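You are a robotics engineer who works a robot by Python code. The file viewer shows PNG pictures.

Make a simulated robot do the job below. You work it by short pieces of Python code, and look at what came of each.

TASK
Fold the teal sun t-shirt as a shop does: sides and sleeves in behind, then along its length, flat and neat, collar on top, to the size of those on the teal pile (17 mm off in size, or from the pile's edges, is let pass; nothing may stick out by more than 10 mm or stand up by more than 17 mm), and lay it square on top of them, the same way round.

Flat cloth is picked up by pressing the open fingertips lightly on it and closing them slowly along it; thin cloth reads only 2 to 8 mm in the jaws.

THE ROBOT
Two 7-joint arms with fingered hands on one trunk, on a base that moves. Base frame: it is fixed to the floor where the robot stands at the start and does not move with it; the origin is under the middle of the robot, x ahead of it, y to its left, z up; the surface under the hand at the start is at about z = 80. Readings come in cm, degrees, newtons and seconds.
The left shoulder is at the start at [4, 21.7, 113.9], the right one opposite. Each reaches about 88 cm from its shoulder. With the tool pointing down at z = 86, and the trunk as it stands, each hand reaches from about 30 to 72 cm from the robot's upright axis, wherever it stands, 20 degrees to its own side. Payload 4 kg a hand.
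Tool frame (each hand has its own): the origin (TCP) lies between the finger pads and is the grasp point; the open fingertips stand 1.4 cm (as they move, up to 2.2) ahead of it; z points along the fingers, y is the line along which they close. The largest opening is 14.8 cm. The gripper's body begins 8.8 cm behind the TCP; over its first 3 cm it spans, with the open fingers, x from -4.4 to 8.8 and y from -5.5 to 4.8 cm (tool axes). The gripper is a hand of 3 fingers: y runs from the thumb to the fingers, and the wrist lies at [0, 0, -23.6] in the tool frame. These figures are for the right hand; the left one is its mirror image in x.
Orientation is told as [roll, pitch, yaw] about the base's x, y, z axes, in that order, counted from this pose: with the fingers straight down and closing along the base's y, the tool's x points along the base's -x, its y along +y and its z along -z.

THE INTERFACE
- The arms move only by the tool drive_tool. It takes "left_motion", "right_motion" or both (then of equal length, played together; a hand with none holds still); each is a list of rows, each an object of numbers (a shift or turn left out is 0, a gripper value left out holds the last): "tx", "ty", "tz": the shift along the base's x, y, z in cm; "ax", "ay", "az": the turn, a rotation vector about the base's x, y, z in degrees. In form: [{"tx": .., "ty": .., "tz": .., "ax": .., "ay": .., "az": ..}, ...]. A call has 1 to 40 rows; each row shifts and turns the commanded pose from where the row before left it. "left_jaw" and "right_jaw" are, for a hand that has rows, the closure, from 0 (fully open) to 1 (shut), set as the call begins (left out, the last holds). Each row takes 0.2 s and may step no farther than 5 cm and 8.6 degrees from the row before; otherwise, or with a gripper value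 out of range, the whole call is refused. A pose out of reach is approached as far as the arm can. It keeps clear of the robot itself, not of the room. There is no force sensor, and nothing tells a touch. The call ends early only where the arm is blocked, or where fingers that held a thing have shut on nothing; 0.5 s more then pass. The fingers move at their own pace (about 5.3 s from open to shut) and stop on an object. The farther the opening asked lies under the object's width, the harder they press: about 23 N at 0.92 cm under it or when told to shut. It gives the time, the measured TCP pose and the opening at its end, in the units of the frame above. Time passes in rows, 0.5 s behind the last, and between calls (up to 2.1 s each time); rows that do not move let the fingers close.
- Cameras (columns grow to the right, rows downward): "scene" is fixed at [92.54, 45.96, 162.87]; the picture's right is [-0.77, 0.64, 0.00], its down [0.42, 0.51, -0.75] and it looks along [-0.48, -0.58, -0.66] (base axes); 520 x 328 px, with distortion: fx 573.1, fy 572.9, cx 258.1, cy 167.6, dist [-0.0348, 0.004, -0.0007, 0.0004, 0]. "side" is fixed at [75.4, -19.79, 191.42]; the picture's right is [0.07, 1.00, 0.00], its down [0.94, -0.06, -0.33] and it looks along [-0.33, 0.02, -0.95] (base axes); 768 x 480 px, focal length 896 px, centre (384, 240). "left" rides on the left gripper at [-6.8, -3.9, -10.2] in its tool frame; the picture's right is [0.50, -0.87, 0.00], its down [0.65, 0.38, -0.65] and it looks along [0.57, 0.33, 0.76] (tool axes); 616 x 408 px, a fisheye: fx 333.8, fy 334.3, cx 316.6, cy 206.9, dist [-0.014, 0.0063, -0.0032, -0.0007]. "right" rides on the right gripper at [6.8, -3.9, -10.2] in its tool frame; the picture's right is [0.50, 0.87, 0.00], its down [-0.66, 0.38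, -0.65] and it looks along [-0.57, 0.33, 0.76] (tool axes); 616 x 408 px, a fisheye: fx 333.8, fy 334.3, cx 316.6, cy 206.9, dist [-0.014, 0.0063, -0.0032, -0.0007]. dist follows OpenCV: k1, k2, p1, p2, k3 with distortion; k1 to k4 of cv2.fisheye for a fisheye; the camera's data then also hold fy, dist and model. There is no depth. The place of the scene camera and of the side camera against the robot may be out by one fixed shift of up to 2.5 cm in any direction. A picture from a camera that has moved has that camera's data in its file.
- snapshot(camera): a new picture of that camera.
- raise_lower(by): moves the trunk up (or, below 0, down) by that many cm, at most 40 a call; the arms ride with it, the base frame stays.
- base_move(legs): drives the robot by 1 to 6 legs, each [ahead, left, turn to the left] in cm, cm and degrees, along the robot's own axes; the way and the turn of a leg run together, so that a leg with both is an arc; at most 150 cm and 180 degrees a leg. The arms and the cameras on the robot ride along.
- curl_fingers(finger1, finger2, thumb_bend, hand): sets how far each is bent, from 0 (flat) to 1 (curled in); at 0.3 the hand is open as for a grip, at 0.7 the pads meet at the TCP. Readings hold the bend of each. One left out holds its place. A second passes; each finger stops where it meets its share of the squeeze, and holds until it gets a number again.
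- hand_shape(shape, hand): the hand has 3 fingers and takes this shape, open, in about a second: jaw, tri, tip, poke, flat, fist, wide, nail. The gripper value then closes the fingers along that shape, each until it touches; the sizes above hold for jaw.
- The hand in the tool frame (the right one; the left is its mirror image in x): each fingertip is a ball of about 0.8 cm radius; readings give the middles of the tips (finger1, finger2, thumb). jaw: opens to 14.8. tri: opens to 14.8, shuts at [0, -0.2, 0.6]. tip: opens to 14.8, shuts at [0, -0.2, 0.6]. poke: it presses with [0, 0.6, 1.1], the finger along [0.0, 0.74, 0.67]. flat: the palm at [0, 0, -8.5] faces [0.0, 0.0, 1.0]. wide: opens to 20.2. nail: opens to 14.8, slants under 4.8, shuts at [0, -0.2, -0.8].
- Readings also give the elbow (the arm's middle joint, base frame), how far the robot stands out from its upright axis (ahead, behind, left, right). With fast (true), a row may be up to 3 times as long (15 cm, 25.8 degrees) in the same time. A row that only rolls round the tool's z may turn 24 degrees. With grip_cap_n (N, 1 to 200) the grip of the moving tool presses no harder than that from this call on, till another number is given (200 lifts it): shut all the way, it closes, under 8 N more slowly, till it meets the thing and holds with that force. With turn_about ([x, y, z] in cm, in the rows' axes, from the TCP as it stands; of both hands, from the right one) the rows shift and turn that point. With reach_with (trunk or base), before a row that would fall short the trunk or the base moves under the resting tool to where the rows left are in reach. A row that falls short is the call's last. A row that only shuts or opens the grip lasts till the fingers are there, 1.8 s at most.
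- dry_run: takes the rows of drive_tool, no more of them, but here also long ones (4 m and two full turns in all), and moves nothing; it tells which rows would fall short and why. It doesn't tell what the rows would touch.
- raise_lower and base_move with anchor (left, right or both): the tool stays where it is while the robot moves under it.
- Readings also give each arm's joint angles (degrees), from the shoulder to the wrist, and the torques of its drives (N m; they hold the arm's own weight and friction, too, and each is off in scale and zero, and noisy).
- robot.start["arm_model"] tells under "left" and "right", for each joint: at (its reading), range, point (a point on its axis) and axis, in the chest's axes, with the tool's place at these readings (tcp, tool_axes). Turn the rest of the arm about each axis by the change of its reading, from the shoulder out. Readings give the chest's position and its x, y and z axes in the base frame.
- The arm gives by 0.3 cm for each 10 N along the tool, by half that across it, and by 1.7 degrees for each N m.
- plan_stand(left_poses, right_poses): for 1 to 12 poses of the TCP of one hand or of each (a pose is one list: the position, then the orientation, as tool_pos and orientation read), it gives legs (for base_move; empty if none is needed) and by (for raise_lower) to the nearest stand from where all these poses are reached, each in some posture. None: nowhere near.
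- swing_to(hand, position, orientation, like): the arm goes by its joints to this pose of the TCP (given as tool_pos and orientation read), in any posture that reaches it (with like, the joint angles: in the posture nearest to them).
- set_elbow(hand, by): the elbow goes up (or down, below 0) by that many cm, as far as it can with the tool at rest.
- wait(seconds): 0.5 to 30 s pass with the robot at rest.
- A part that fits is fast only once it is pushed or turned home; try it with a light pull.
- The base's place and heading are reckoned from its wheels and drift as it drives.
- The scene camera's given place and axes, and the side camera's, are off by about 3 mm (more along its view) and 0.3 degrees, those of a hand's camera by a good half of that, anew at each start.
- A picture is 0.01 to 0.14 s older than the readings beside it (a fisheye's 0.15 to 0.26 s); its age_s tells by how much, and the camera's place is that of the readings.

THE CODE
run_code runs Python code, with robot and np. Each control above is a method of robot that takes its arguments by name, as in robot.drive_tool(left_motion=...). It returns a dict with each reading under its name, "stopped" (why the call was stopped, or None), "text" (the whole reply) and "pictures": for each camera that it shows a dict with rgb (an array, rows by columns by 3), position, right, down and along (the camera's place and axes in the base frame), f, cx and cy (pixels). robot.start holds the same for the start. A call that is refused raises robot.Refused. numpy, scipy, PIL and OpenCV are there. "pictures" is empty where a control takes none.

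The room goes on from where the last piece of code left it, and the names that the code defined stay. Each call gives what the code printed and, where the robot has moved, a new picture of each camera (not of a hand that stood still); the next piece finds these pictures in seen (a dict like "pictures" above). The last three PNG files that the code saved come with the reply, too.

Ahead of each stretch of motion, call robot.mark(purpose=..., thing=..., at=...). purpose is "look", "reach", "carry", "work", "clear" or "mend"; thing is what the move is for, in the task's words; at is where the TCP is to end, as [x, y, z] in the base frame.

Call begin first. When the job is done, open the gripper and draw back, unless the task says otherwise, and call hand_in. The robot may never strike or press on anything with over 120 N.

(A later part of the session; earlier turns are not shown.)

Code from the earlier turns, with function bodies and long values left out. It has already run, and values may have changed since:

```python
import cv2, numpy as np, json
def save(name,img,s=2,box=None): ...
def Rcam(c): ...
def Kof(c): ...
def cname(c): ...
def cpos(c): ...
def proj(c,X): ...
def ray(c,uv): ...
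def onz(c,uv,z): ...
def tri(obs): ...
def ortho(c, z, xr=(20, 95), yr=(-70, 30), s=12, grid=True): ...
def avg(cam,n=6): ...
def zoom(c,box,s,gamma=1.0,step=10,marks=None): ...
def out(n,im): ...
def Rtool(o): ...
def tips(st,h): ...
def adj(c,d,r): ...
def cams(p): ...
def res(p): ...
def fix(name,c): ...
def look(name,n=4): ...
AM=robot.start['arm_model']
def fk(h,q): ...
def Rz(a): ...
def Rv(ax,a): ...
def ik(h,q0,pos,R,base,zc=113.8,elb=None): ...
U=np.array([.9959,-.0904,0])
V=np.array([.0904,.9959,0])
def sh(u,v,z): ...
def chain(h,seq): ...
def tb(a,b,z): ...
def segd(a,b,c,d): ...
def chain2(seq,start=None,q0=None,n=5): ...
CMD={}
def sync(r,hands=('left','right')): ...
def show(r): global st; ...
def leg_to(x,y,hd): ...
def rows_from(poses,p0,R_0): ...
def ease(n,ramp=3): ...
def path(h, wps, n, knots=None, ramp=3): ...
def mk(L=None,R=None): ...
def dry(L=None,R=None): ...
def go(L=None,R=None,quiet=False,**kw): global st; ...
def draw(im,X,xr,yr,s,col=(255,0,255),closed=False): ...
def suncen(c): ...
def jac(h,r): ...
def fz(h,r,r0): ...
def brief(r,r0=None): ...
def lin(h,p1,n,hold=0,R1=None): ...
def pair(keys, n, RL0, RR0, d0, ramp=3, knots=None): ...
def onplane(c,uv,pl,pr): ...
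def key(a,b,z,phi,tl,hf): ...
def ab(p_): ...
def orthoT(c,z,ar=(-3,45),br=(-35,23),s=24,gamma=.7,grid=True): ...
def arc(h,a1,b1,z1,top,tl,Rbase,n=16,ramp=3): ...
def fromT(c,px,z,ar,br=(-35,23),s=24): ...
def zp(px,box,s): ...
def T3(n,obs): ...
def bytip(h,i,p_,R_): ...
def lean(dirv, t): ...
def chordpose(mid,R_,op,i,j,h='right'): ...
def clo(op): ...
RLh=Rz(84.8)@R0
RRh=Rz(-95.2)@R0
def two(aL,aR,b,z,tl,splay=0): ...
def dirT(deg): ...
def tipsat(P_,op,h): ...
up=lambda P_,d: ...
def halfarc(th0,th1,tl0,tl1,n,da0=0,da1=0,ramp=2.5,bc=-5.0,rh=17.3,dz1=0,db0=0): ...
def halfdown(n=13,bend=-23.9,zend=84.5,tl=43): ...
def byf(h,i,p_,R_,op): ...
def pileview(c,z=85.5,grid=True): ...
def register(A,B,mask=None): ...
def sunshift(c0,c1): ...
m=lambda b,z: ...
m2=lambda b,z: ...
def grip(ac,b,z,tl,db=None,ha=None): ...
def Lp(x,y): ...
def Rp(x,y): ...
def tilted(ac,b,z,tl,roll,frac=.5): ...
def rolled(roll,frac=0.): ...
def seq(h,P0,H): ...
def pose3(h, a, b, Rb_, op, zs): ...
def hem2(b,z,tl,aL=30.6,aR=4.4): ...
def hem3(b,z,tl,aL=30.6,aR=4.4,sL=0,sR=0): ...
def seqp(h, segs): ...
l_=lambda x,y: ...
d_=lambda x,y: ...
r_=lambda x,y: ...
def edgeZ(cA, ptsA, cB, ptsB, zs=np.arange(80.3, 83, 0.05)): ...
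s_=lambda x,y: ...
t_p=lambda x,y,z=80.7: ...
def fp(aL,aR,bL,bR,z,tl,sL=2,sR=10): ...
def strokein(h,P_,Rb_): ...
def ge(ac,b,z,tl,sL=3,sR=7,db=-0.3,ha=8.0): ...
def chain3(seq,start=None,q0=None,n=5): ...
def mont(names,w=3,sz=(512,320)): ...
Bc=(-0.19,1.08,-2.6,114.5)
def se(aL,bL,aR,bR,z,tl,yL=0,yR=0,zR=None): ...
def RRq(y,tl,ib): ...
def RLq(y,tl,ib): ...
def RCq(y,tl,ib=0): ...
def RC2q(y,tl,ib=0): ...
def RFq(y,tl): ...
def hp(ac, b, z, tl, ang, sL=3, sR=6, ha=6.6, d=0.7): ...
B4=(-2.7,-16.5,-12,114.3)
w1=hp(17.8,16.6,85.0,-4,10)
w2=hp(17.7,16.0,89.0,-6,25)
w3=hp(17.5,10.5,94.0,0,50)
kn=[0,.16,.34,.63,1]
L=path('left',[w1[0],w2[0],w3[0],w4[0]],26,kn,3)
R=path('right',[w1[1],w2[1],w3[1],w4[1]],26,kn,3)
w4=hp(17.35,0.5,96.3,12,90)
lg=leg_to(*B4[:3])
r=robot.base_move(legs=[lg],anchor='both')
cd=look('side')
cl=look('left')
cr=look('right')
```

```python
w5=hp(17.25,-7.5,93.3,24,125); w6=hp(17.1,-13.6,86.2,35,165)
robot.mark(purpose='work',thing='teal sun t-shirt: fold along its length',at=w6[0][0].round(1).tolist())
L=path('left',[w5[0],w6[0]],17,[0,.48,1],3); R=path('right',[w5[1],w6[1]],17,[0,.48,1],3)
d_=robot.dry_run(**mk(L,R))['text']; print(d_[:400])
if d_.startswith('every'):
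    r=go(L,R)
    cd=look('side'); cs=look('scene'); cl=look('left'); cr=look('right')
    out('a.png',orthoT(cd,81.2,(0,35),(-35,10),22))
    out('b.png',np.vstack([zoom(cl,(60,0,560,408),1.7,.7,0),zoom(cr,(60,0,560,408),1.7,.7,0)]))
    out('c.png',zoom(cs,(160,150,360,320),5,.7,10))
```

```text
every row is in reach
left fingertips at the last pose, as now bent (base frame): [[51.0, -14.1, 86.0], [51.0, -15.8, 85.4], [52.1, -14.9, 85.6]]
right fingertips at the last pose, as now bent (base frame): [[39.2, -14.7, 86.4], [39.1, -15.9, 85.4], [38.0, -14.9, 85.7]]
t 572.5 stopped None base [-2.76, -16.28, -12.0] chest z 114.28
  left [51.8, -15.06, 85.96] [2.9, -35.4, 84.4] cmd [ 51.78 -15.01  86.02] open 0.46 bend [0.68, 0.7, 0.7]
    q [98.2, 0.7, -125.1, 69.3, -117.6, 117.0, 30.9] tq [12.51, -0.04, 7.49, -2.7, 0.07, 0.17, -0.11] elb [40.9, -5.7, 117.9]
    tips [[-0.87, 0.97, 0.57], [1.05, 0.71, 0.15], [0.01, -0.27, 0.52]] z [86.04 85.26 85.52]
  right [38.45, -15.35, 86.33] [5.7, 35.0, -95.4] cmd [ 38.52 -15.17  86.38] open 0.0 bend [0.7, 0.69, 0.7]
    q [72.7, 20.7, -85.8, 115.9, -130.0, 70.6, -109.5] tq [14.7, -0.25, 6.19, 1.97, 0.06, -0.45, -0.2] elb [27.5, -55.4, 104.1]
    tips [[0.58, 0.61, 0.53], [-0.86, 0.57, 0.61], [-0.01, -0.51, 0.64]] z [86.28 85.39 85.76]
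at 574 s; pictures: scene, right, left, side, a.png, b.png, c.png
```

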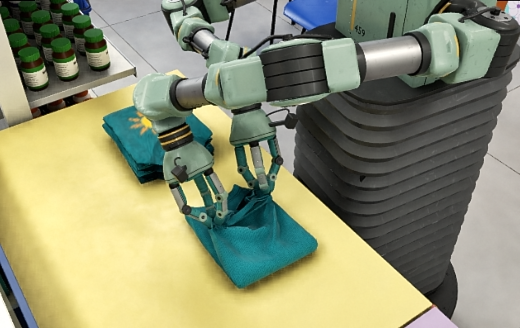

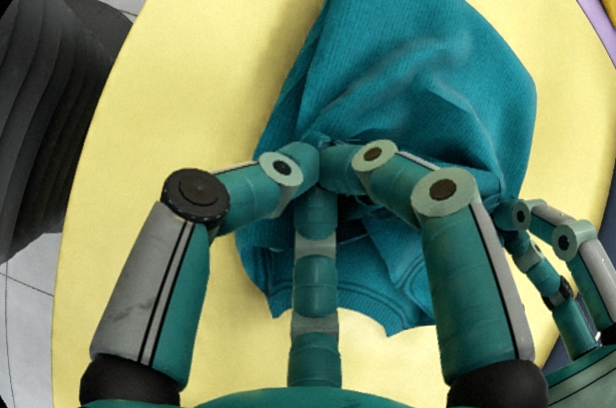

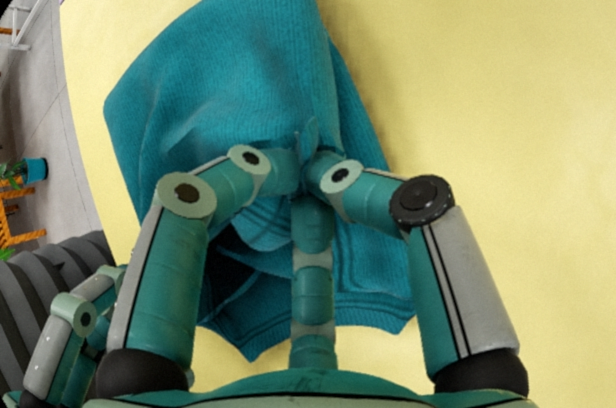

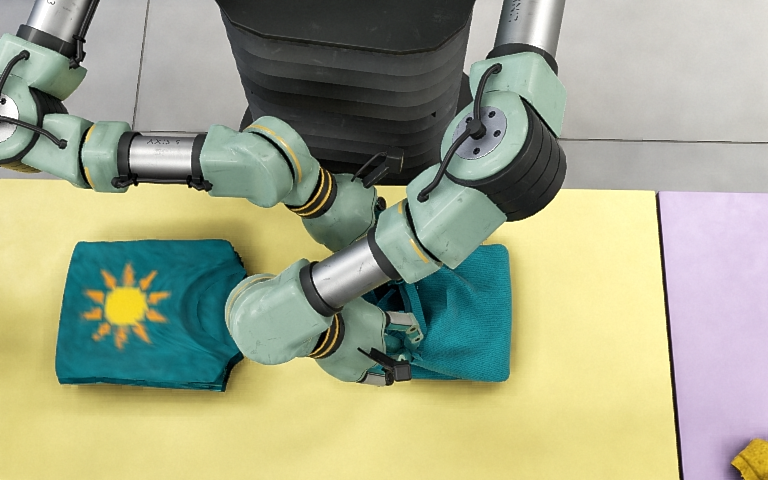

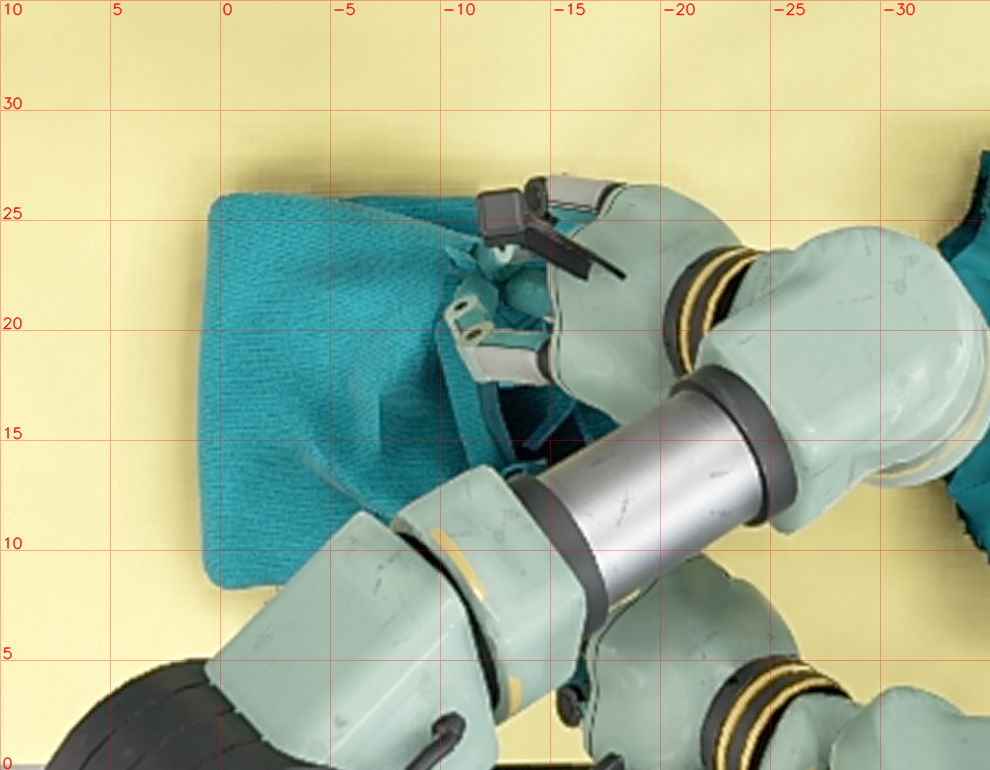

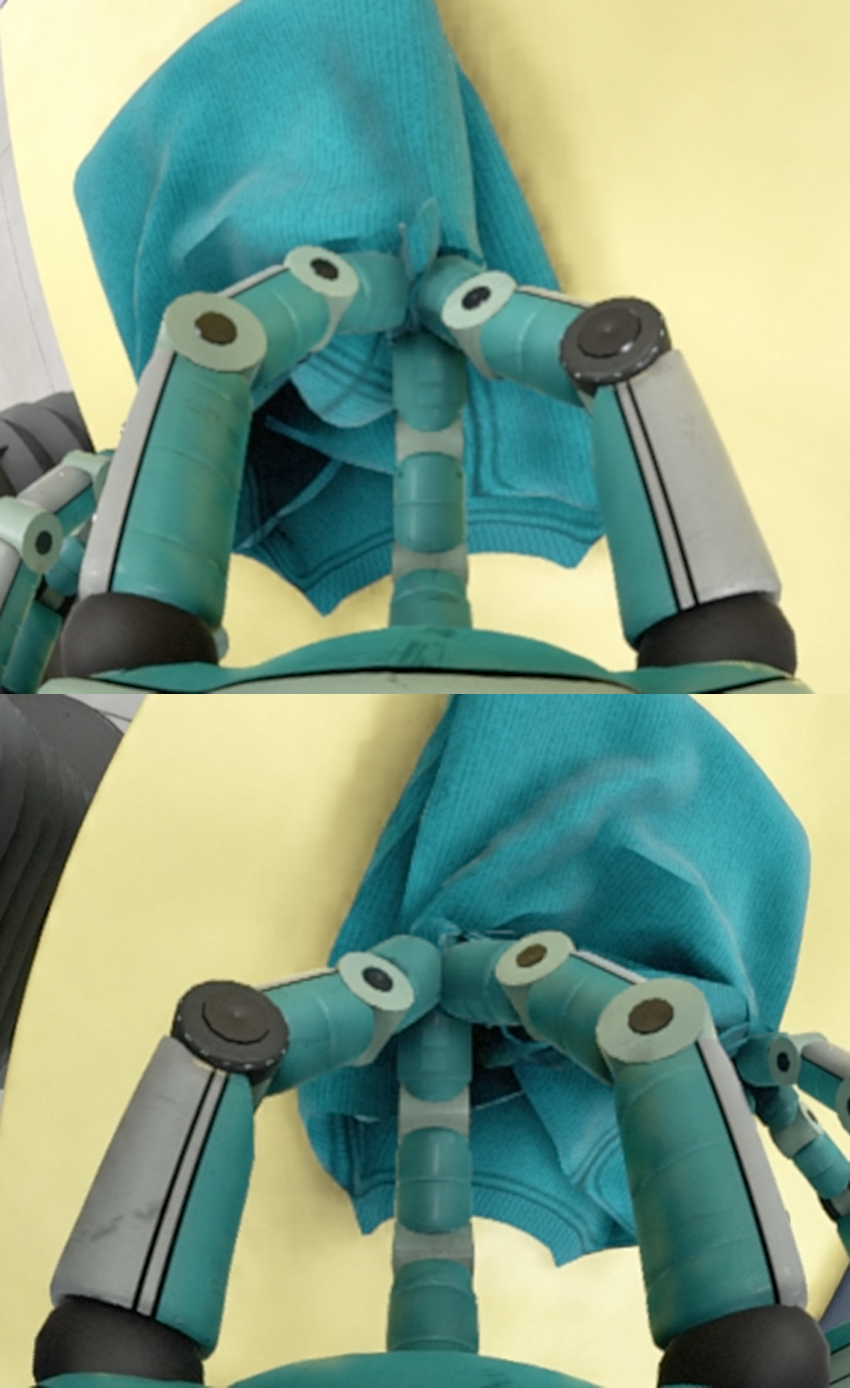

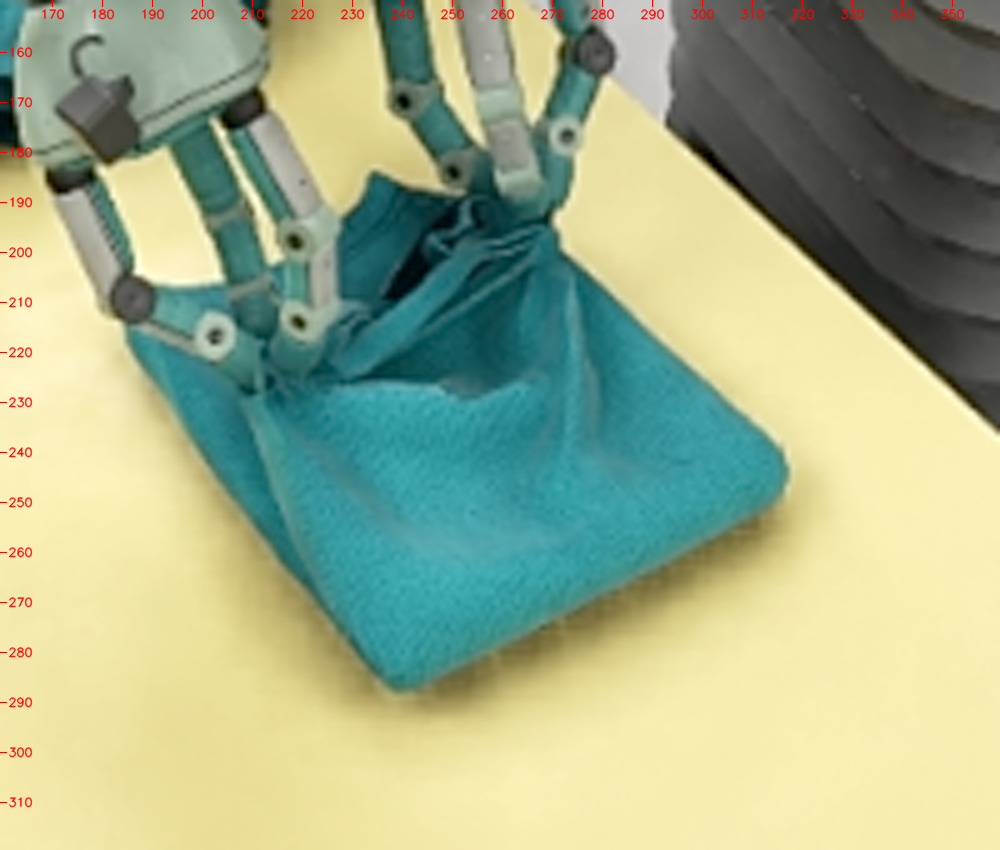

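```python
w7=hp(17.1,-15.8,84.3,40,178,ha=6.75,d=.8)
robot.mark(purpose='work',thing='teal sun t-shirt: fold along its length',at=w7[0][0].round(1).tolist())
L=path('left',[w7[0]],6,None,2); R=path('right',[w7[1]],6,None,2)
d_=robot.dry_run(**mk(L,R))['text']; print(d_[:400])
if d_.startswith('every'):
    r=go(L,R)
    cd=look('side'); cs=look('scene'); cl=look('left'); cr=look('right')
    out('a.png',orthoT(cd,81.4,(0,35),(-35,10),22))
    out('b.png',np.vstack([zoom(cl,(60,0,560,408),1.7,.7,20),zoom(cr,(60,0,560,408),1.7,.7,20)]))
    out('c.png',zoom(cs,(160,150,360,320),5,.7,10))
```

```text
every row is in reach
left fingertips at the last pose, as now bent (base frame): [[50.9, -16.2, 84.3], [51.0, -17.9, 83.5], [52.1, -16.9, 83.8]]
right fingertips at the last pose, as now bent (base frame): [[38.8, -17.0, 84.3], [38.7, -18.1, 83.3], [37.7, -17.2, 83.7]]
t 575.9 stopped None base [-2.76, -16.28, -12.0] chest z 114.28
  left [51.79, -17.21, 84.2] [3.0, -40.3, 84.5] cmd [ 51.75 -17.1   84.27] open 0.46 bend [0.69, 0.7, 0.7]
    q [94.7, -7.1, -129.6, 58.5, -117.6, 120.2, 26.1] tq [11.78, -0.17, 6.4, -3.73, 0.08, 0.21, -0.16] elb [39.5, -10.3, 115.4]
    tips [[-0.87, 0.97, 0.57], [1.05, 0.71, 0.15], [0.01, -0.27, 0.52]] z [84.37 83.43 83.79]
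  right [38.1, -17.76, 84.34] [6.0, 40.0, -95.2] cmd [ 38.16 -17.47  84.33] open 0.0 bend [0.7, 0.69, 0.7]
    q [67.1, 27.0, -84.6, 117.0, -128.4, 63.4, -113.5] tq [13.82, 0.85, 6.2, 2.44, 0.17, -0.53, -0.28] elb [24.4, -58.6, 101.5]
    tips [[0.58, 0.61, 0.53], [-0.86, 0.57, 0.61], [-0.01, -0.51, 0.64]] z [84.36 83.37 83.81]
at 578 s; pictures: scene, right, left, side, a.png, b.png, c.png
```

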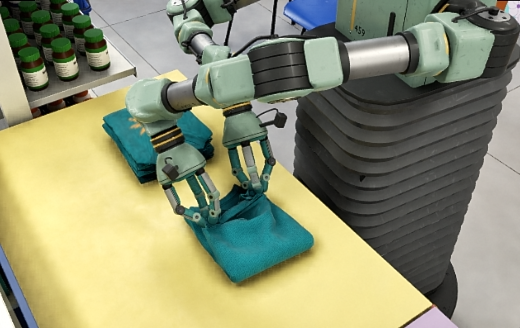

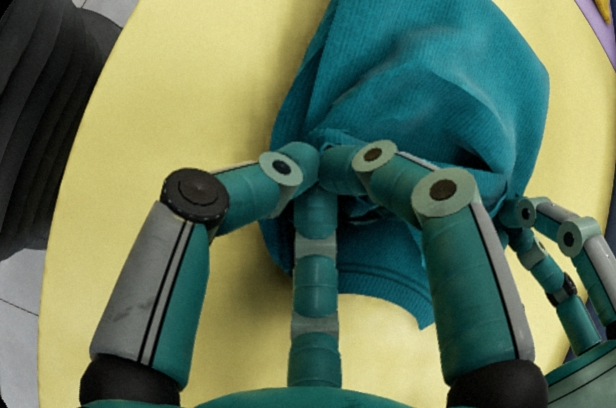

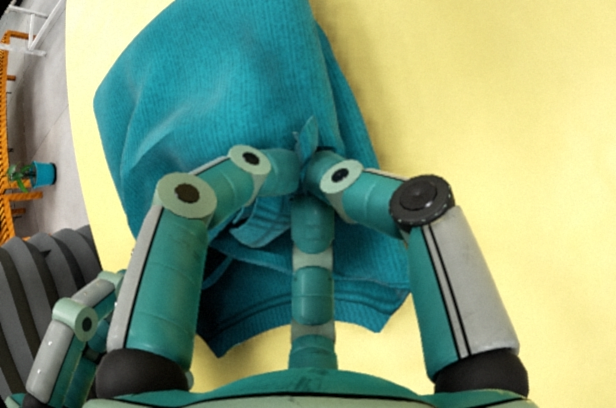

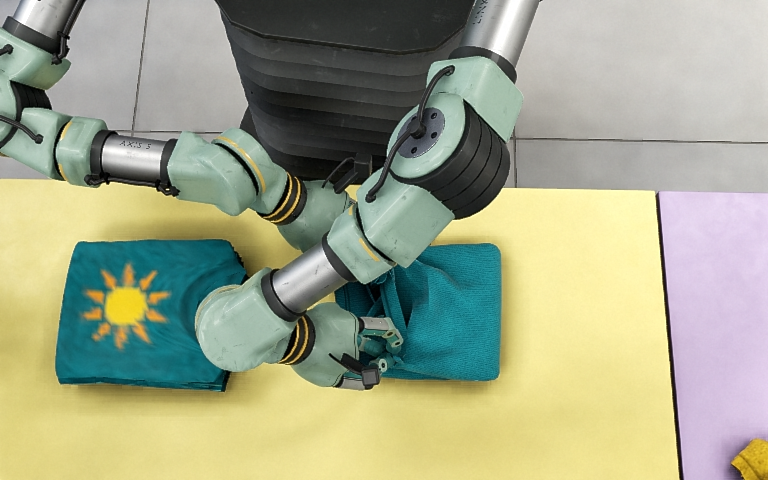

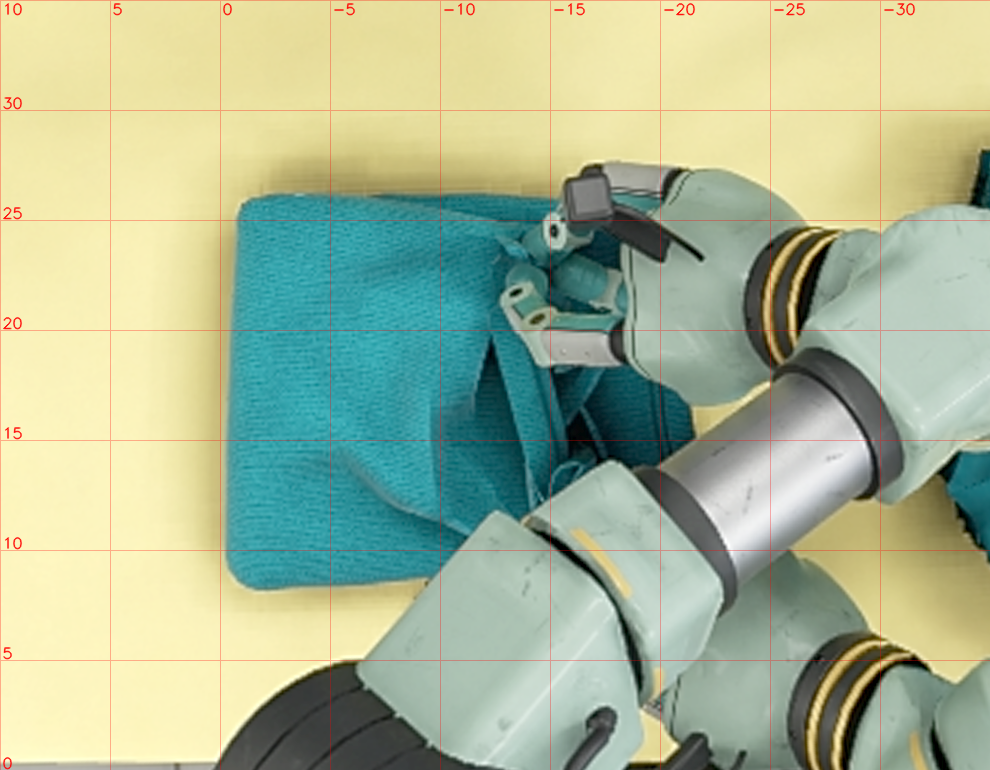

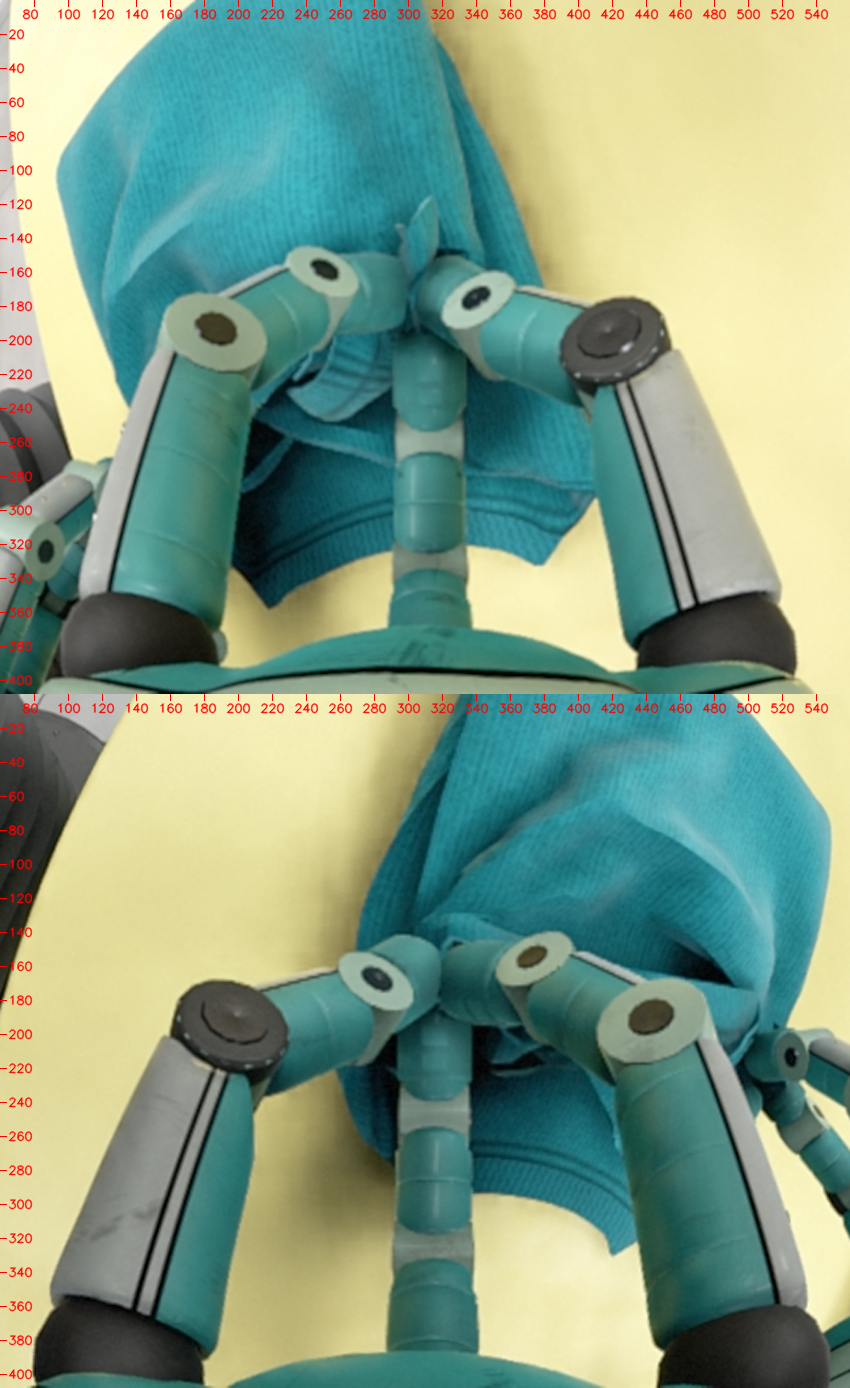

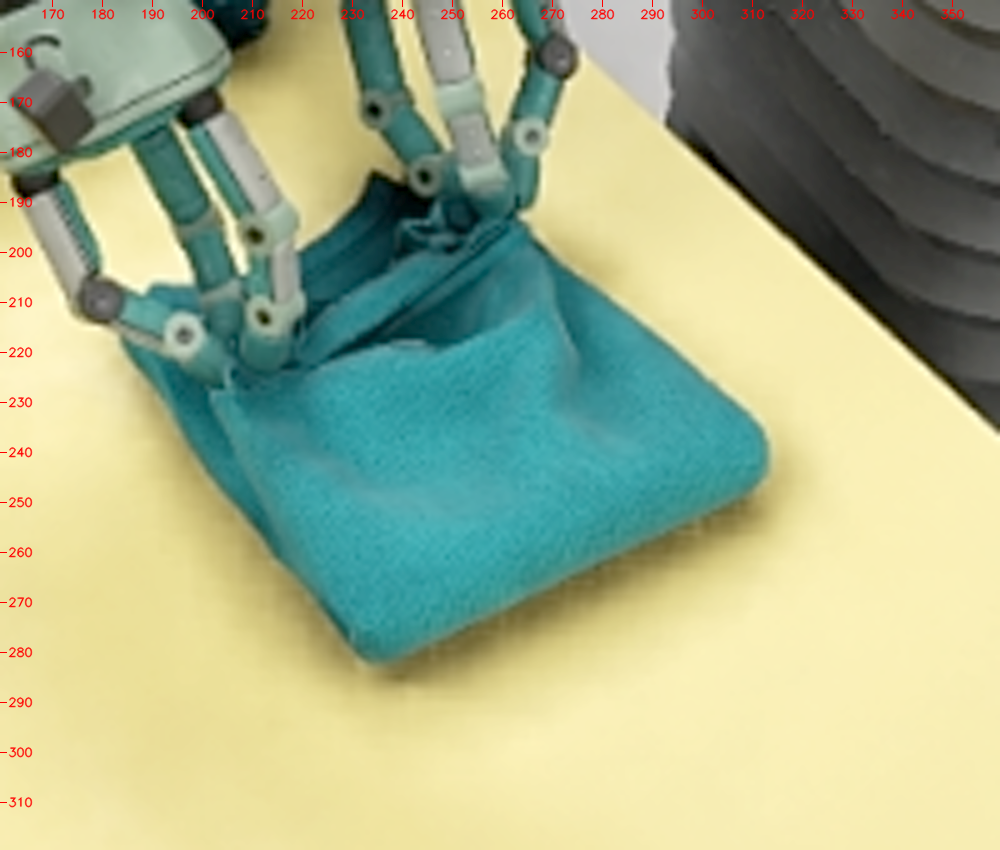

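```python
RelL,RelR=fp(23.9,10.3,-16.5,-17.5,87.5,18,3,6)
robot.mark(purpose='clear',thing='teal sun t-shirt: hem corners',at=RelL[0].round(1).tolist())
m1=fp(23.85,10.35,-15.6,-17.1,84.9,38,3,6)
L=path('left',[m1[0],RelL],13,[0,.4,1],2); R=path('right',[m1[1],RelR],13,[0,.4,1],2)
d_=robot.dry_run(**mk(L,R))['text']; print(d_[:400])
if d_.startswith('every'):
    r=go(L,R,left_jaw=clo(4.6),right_jaw=clo(4.6))
    cd=look('side'); cs=look('scene'); cl=look('left'); cr=look('right')
    out('a.png',orthoT(cd,81.4,(0,35),(-35,10),22))
    out('b.png',np.vstack([zoom(cl,(60,0,560,408),1.7,.7,20),zoom(cr,(60,0,560,408),1.7,.7,20)]))
    out('c.png',zoom(cs,(160,150,360,320),5,.7,10))
```

```text
every row is in reach
left fingertips at the last pose, as now bent (base frame): [[50.8, -17.7, 87.2], [50.9, -19.6, 87.1], [52.0, -18.6, 87.0]]
right fingertips at the last pose, as now bent (base frame): [[38.7, -18.0, 87.2], [38.6, -19.3, 86.7], [37.5, -18.3, 86.7]]
t 580.6 stopped None base [-2.76, -16.28, -12.0] chest z 114.28
  left [51.66, -18.66, 87.45] [2.8, -18.3, 84.3] cmd [ 51.66 -18.59  87.5 ] open 4.63 bend [0.57, 0.57, 0.58]
    q [98.3, 8.4, -113.4, 75.3, -114.4, 108.2, 35.7] tq [11.99, 0.72, 9.82, -1.83, 0.12, 0.13, -0.09] elb [41.8, -1.2, 118.5]
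    tips [[-2.72, 1.62, 0.58], [2.62, 1.62, 0.59], [-0.05, -3.12, 0.65]] z [87.83 86.14 86.7 ]
  right [37.99, -18.5, 87.44] [5.8, 18.0, -95.4] cmd [ 38.03 -18.36  87.5 ] open 4.47 bend [0.57, 0.57, 0.58]
    q [84.6, 16.0, -92.2, 115.3, -128.0, 84.6, -109.6] tq [15.44, -0.63, 6.47, 1.1, 0.09, -0.21, -0.23] elb [30.1, -53.0, 110.9]
    tips [[2.68, 1.49, 0.62], [-2.76, 1.63, 0.61], [0.08, -3.12, 0.6]] z [87.82 86.17 86.6 ]
at 581 s; pictures: scene, right, left, side, a.png, b.png, c.png
```

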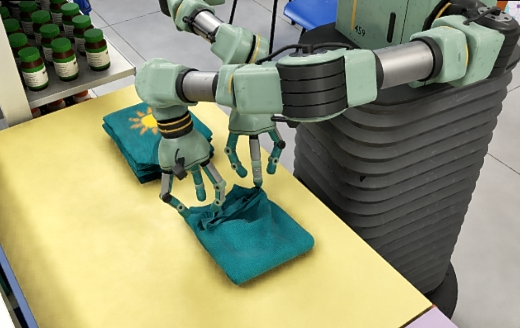

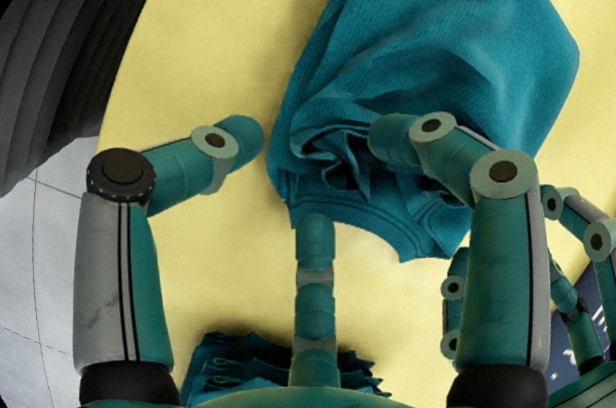

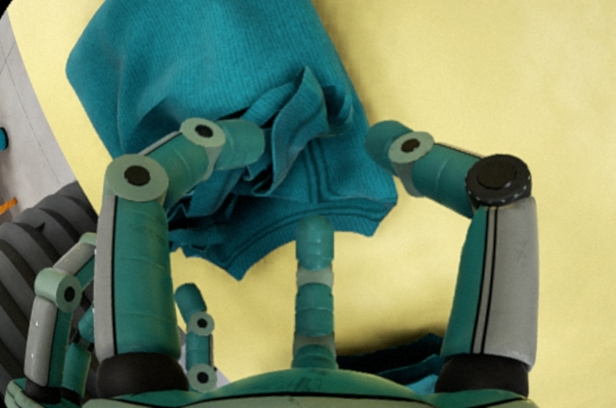

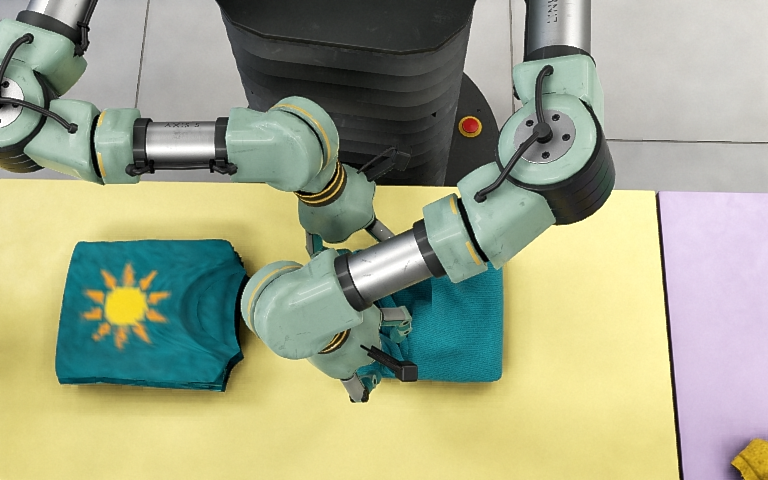

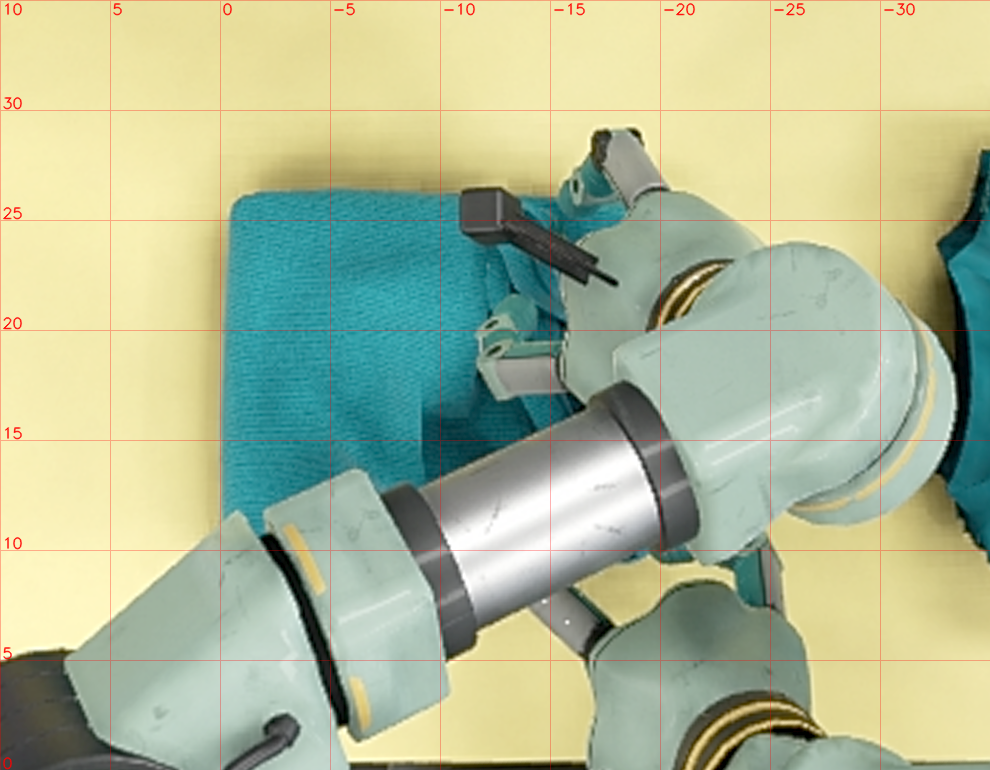

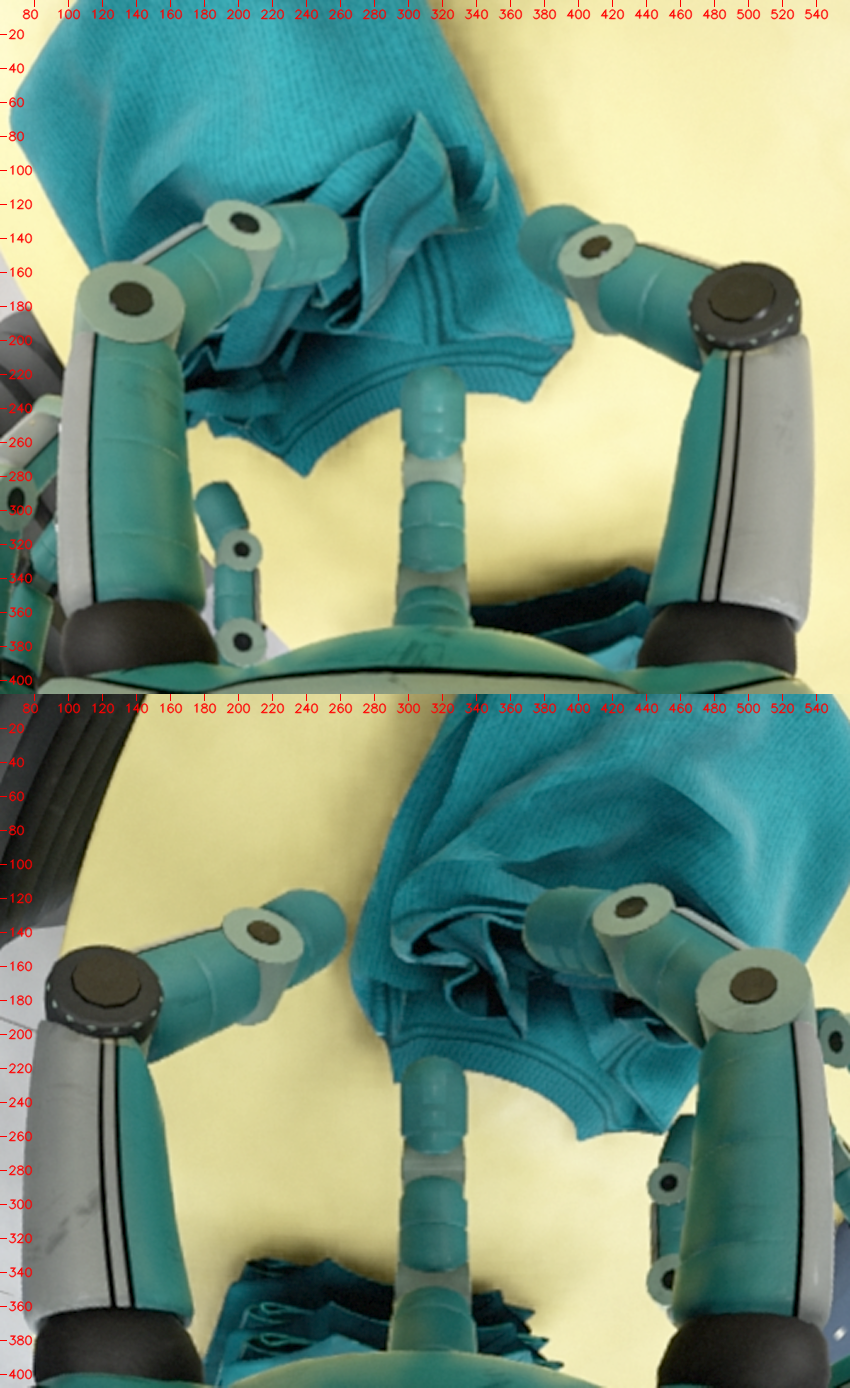

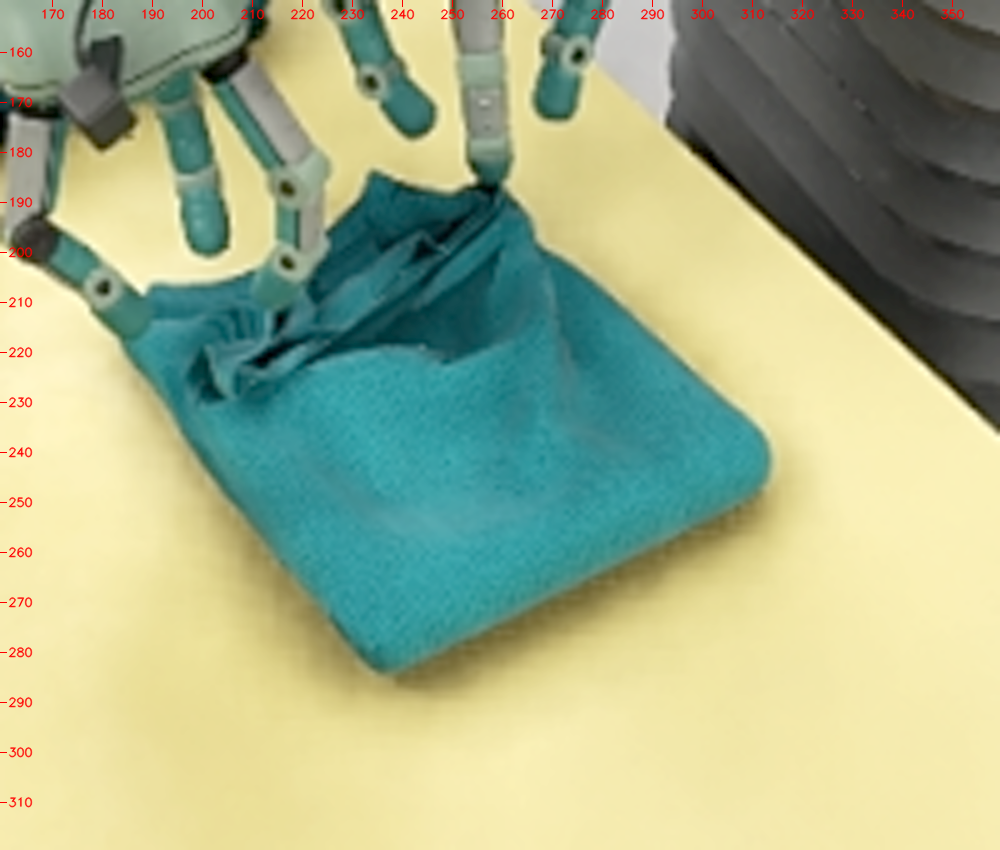

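```python
cs=look('scene',8)
out('a.png',zoom(cl,(160,40,420,290),4.2,.65,20))
out('b.png',zoom(cr,(250,60,500,280),4.2,.65,20))
out('c.png',zoom(cs,(175,170,295,250),9,.65,10))
```

```text
at 581 s; pictures: a.png, b.png, c.png
```

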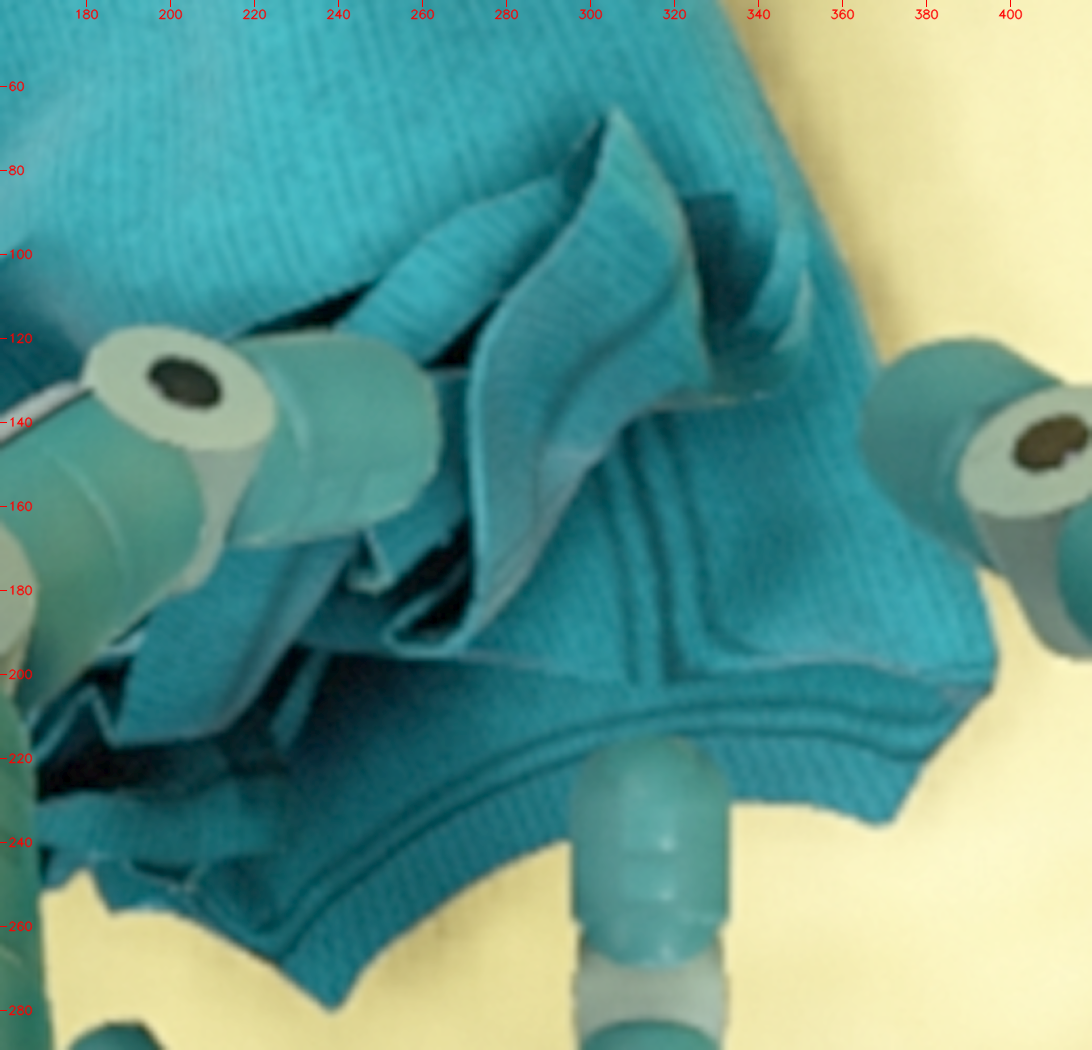

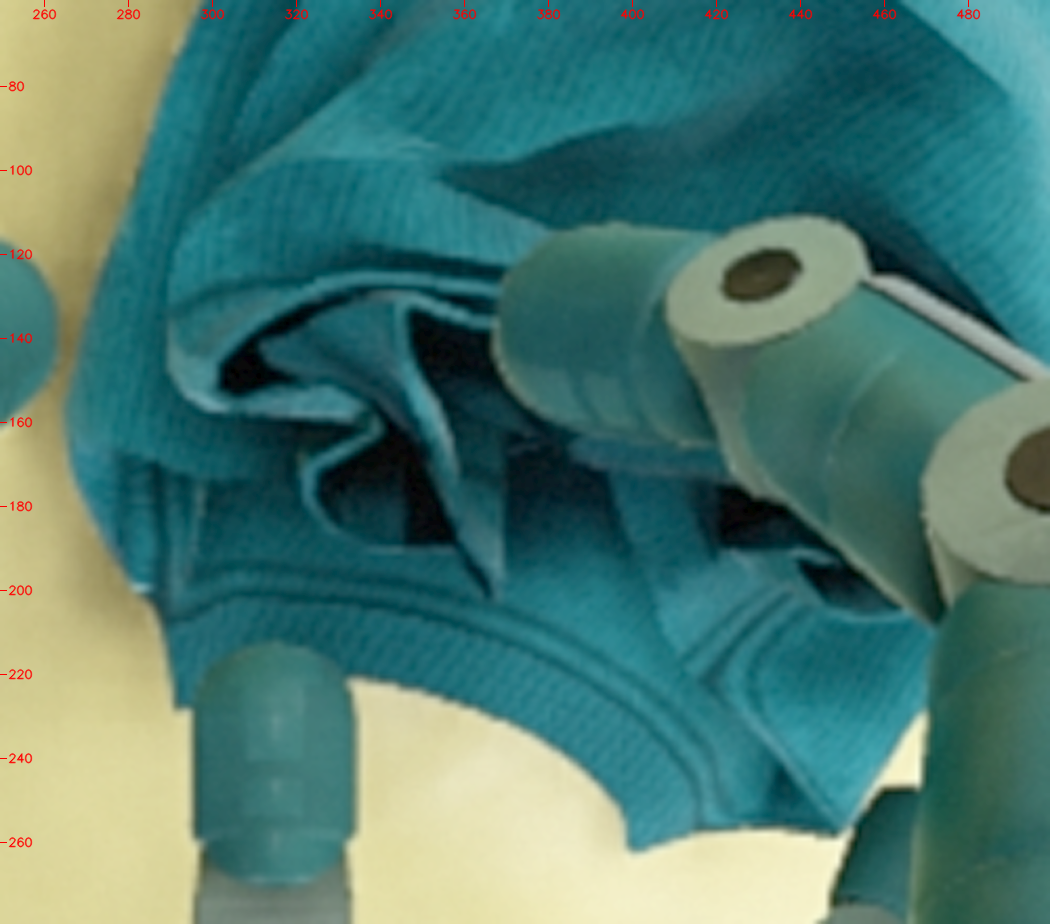

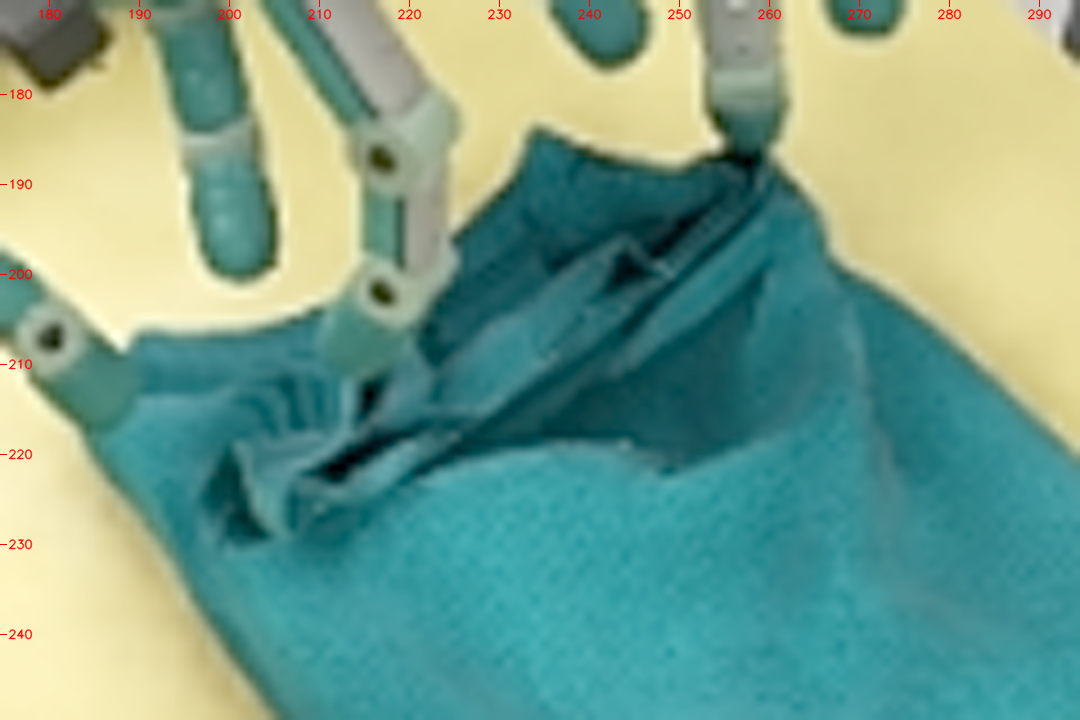

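```python
T3('far hem corner',[(cl,(306,66)),(cs,(207.5,226.5))])
T3('far neck tip',[(cl,(370,235.5)),(cr,(448.5,257.5))])
T3('near neck tip',[(cl,(238.5,279.5)),(cs,(234.5,183.5))])
T3('neck tip far2',[(cl,(370,235.5)),(cr,(401,262))])
T3('far sh corner',[(cl,(396,201)),(cr,(449,257.5))])
T3('near neck tip',[(cl,(238.5,279.5)),(cr,(291,228))])
T3('far bend',[(cl,(345,130)),(cs,(199,228))])
T3('flap loop',[(cl,(253,191)),(cr,(440,193))])
for nm,c_,uv in [('nearhem',cr,(292,150)),('nearhem2',cr,(345,125)),('nearsh',cr,(266,160)),('nearsh2',cr,(281,200)),('farsh',cl,(396,201))]:
    print(nm,[ab(onz(c_,uv,z)).round(1) for z in (80.5,81.5,82.5,83.5,84.5)])
for uv in [(259,188),(245,196),(245,219),(267,199),(228,216)]:
    print(uv,[ab(onz(cs,uv,z)).round(1) for z in (80.5,81.5,82.5,83.5,84.5)])
out('a.png',np.hstack([orthoT(cl,81.0,(5,30),(-26,-4),24),orthoT(cr,81.0,(5,30),(-26,-4),24)]))
out('b.png',np.hstack([orthoT(cs,83.0,(5,30),(-26,-4),24),orthoT(cd,83.0,(5,30),(-26,-4),24)]))
```

```text
far hem corner [ 24.94 -12.35  85.1 ] [0.28, 0.28]
far neck tip [ 23.81 -20.76  83.71] [0.73, 0.73]
near neck tip [ 12.18 -22.84  81.14] [0.01, 0.01]
neck tip far2 [ 22.83 -23.07  80.47] [0.16, 0.16]
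far sh corner [ 25.56 -20.81  81.98] [0.16, 0.16]
near neck tip [ 12.69 -22.44  81.65] [0.11, 0.11]
far bend [ 24.53 -16.27  81.06] [0.03, 0.03]
flap loop [ 19.19 -16.42  83.91] [0.2, 0.2]
nearhem [array([ 11. , -18.1,  80.5]), array([ 10.7, -17.9,  81.5]), array([ 10.4, -17.7,  82.5]), array([ 10.1, -17.5,  83.5]), array([  9.8, -17.3,  84.5])]
nearhem2 [array([ 13.2, -15.5,  80.5]), array([ 12.8, -15.4,  81.5]), array([ 12.3, -15.4,  82.5]), array([ 11.9, -15.3,  83.5]), array([ 11.5, -15.2,  84.5])]
nearsh [array([  9.8, -19.2,  80.5]), array([  9.6, -19. ,  81.5]), array([  9.3, -18.7,  82.5]), array([  9.1, -18.4,  83.5]), array([  8.9, -18.1,  84.5])]
nearsh2 [array([ 11.7, -21.3,  80.5]), array([ 11.4, -20.9,  81.5]), array([ 11. , -20.5,  82.5]), array([ 10.7, -20.1,  83.5]), array([ 10.4, -19.7,  84.5])]
farsh [array([ 25.3, -21.6,  80.5]), array([ 25.5, -21.2,  81.5]), array([ 25.6, -20.8,  82.5]), array([ 25.8, -20.3,  83.5]), array([ 26. , -19.9,  84.5])]
(259, 188) [array([  8.4, -19.4,  80.5]), array([  9. , -18.5,  81.5]), array([  9.6, -17.7,  82.5]), array([ 10.1, -16.8,  83.5]), array([ 10.7, -16. ,  84.5])]
(245, 196) [array([ 12.1, -19.1,  80.5]), array([ 12.6, -18.2,  81.5]), array([ 13.2, -17.4,  82.5]), array([ 13.7, -16.5,  83.5]), array([ 14.3, -15.6,  84.5])]
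(245, 219) [array([ 15.6, -13.7,  80.5]), array([ 16.1, -12.9,  81.5]), array([ 16.6, -12.1,  82.5]), array([ 17.1, -11.3,  83.5]), array([ 17.7, -10.5,  84.5])]
(267, 199) [array([  8.9, -15.8,  80.5]), array([  9.4, -15. ,  81.5]), array([ 10. , -14.2,  82.5]), array([ 10.6, -13.4,  83.5]), array([ 11.2, -12.5,  84.5])]
(228, 216) [array([ 17.9, -16.3,  80.5]), array([ 18.4, -15.4,  81.5]), array([ 18.9, -14.6,  82.5]), array([ 19.4, -13.8,  83.5]), array([ 19.9, -13. ,  84.5])]
at 581 s; pictures: a.png, b.png
```

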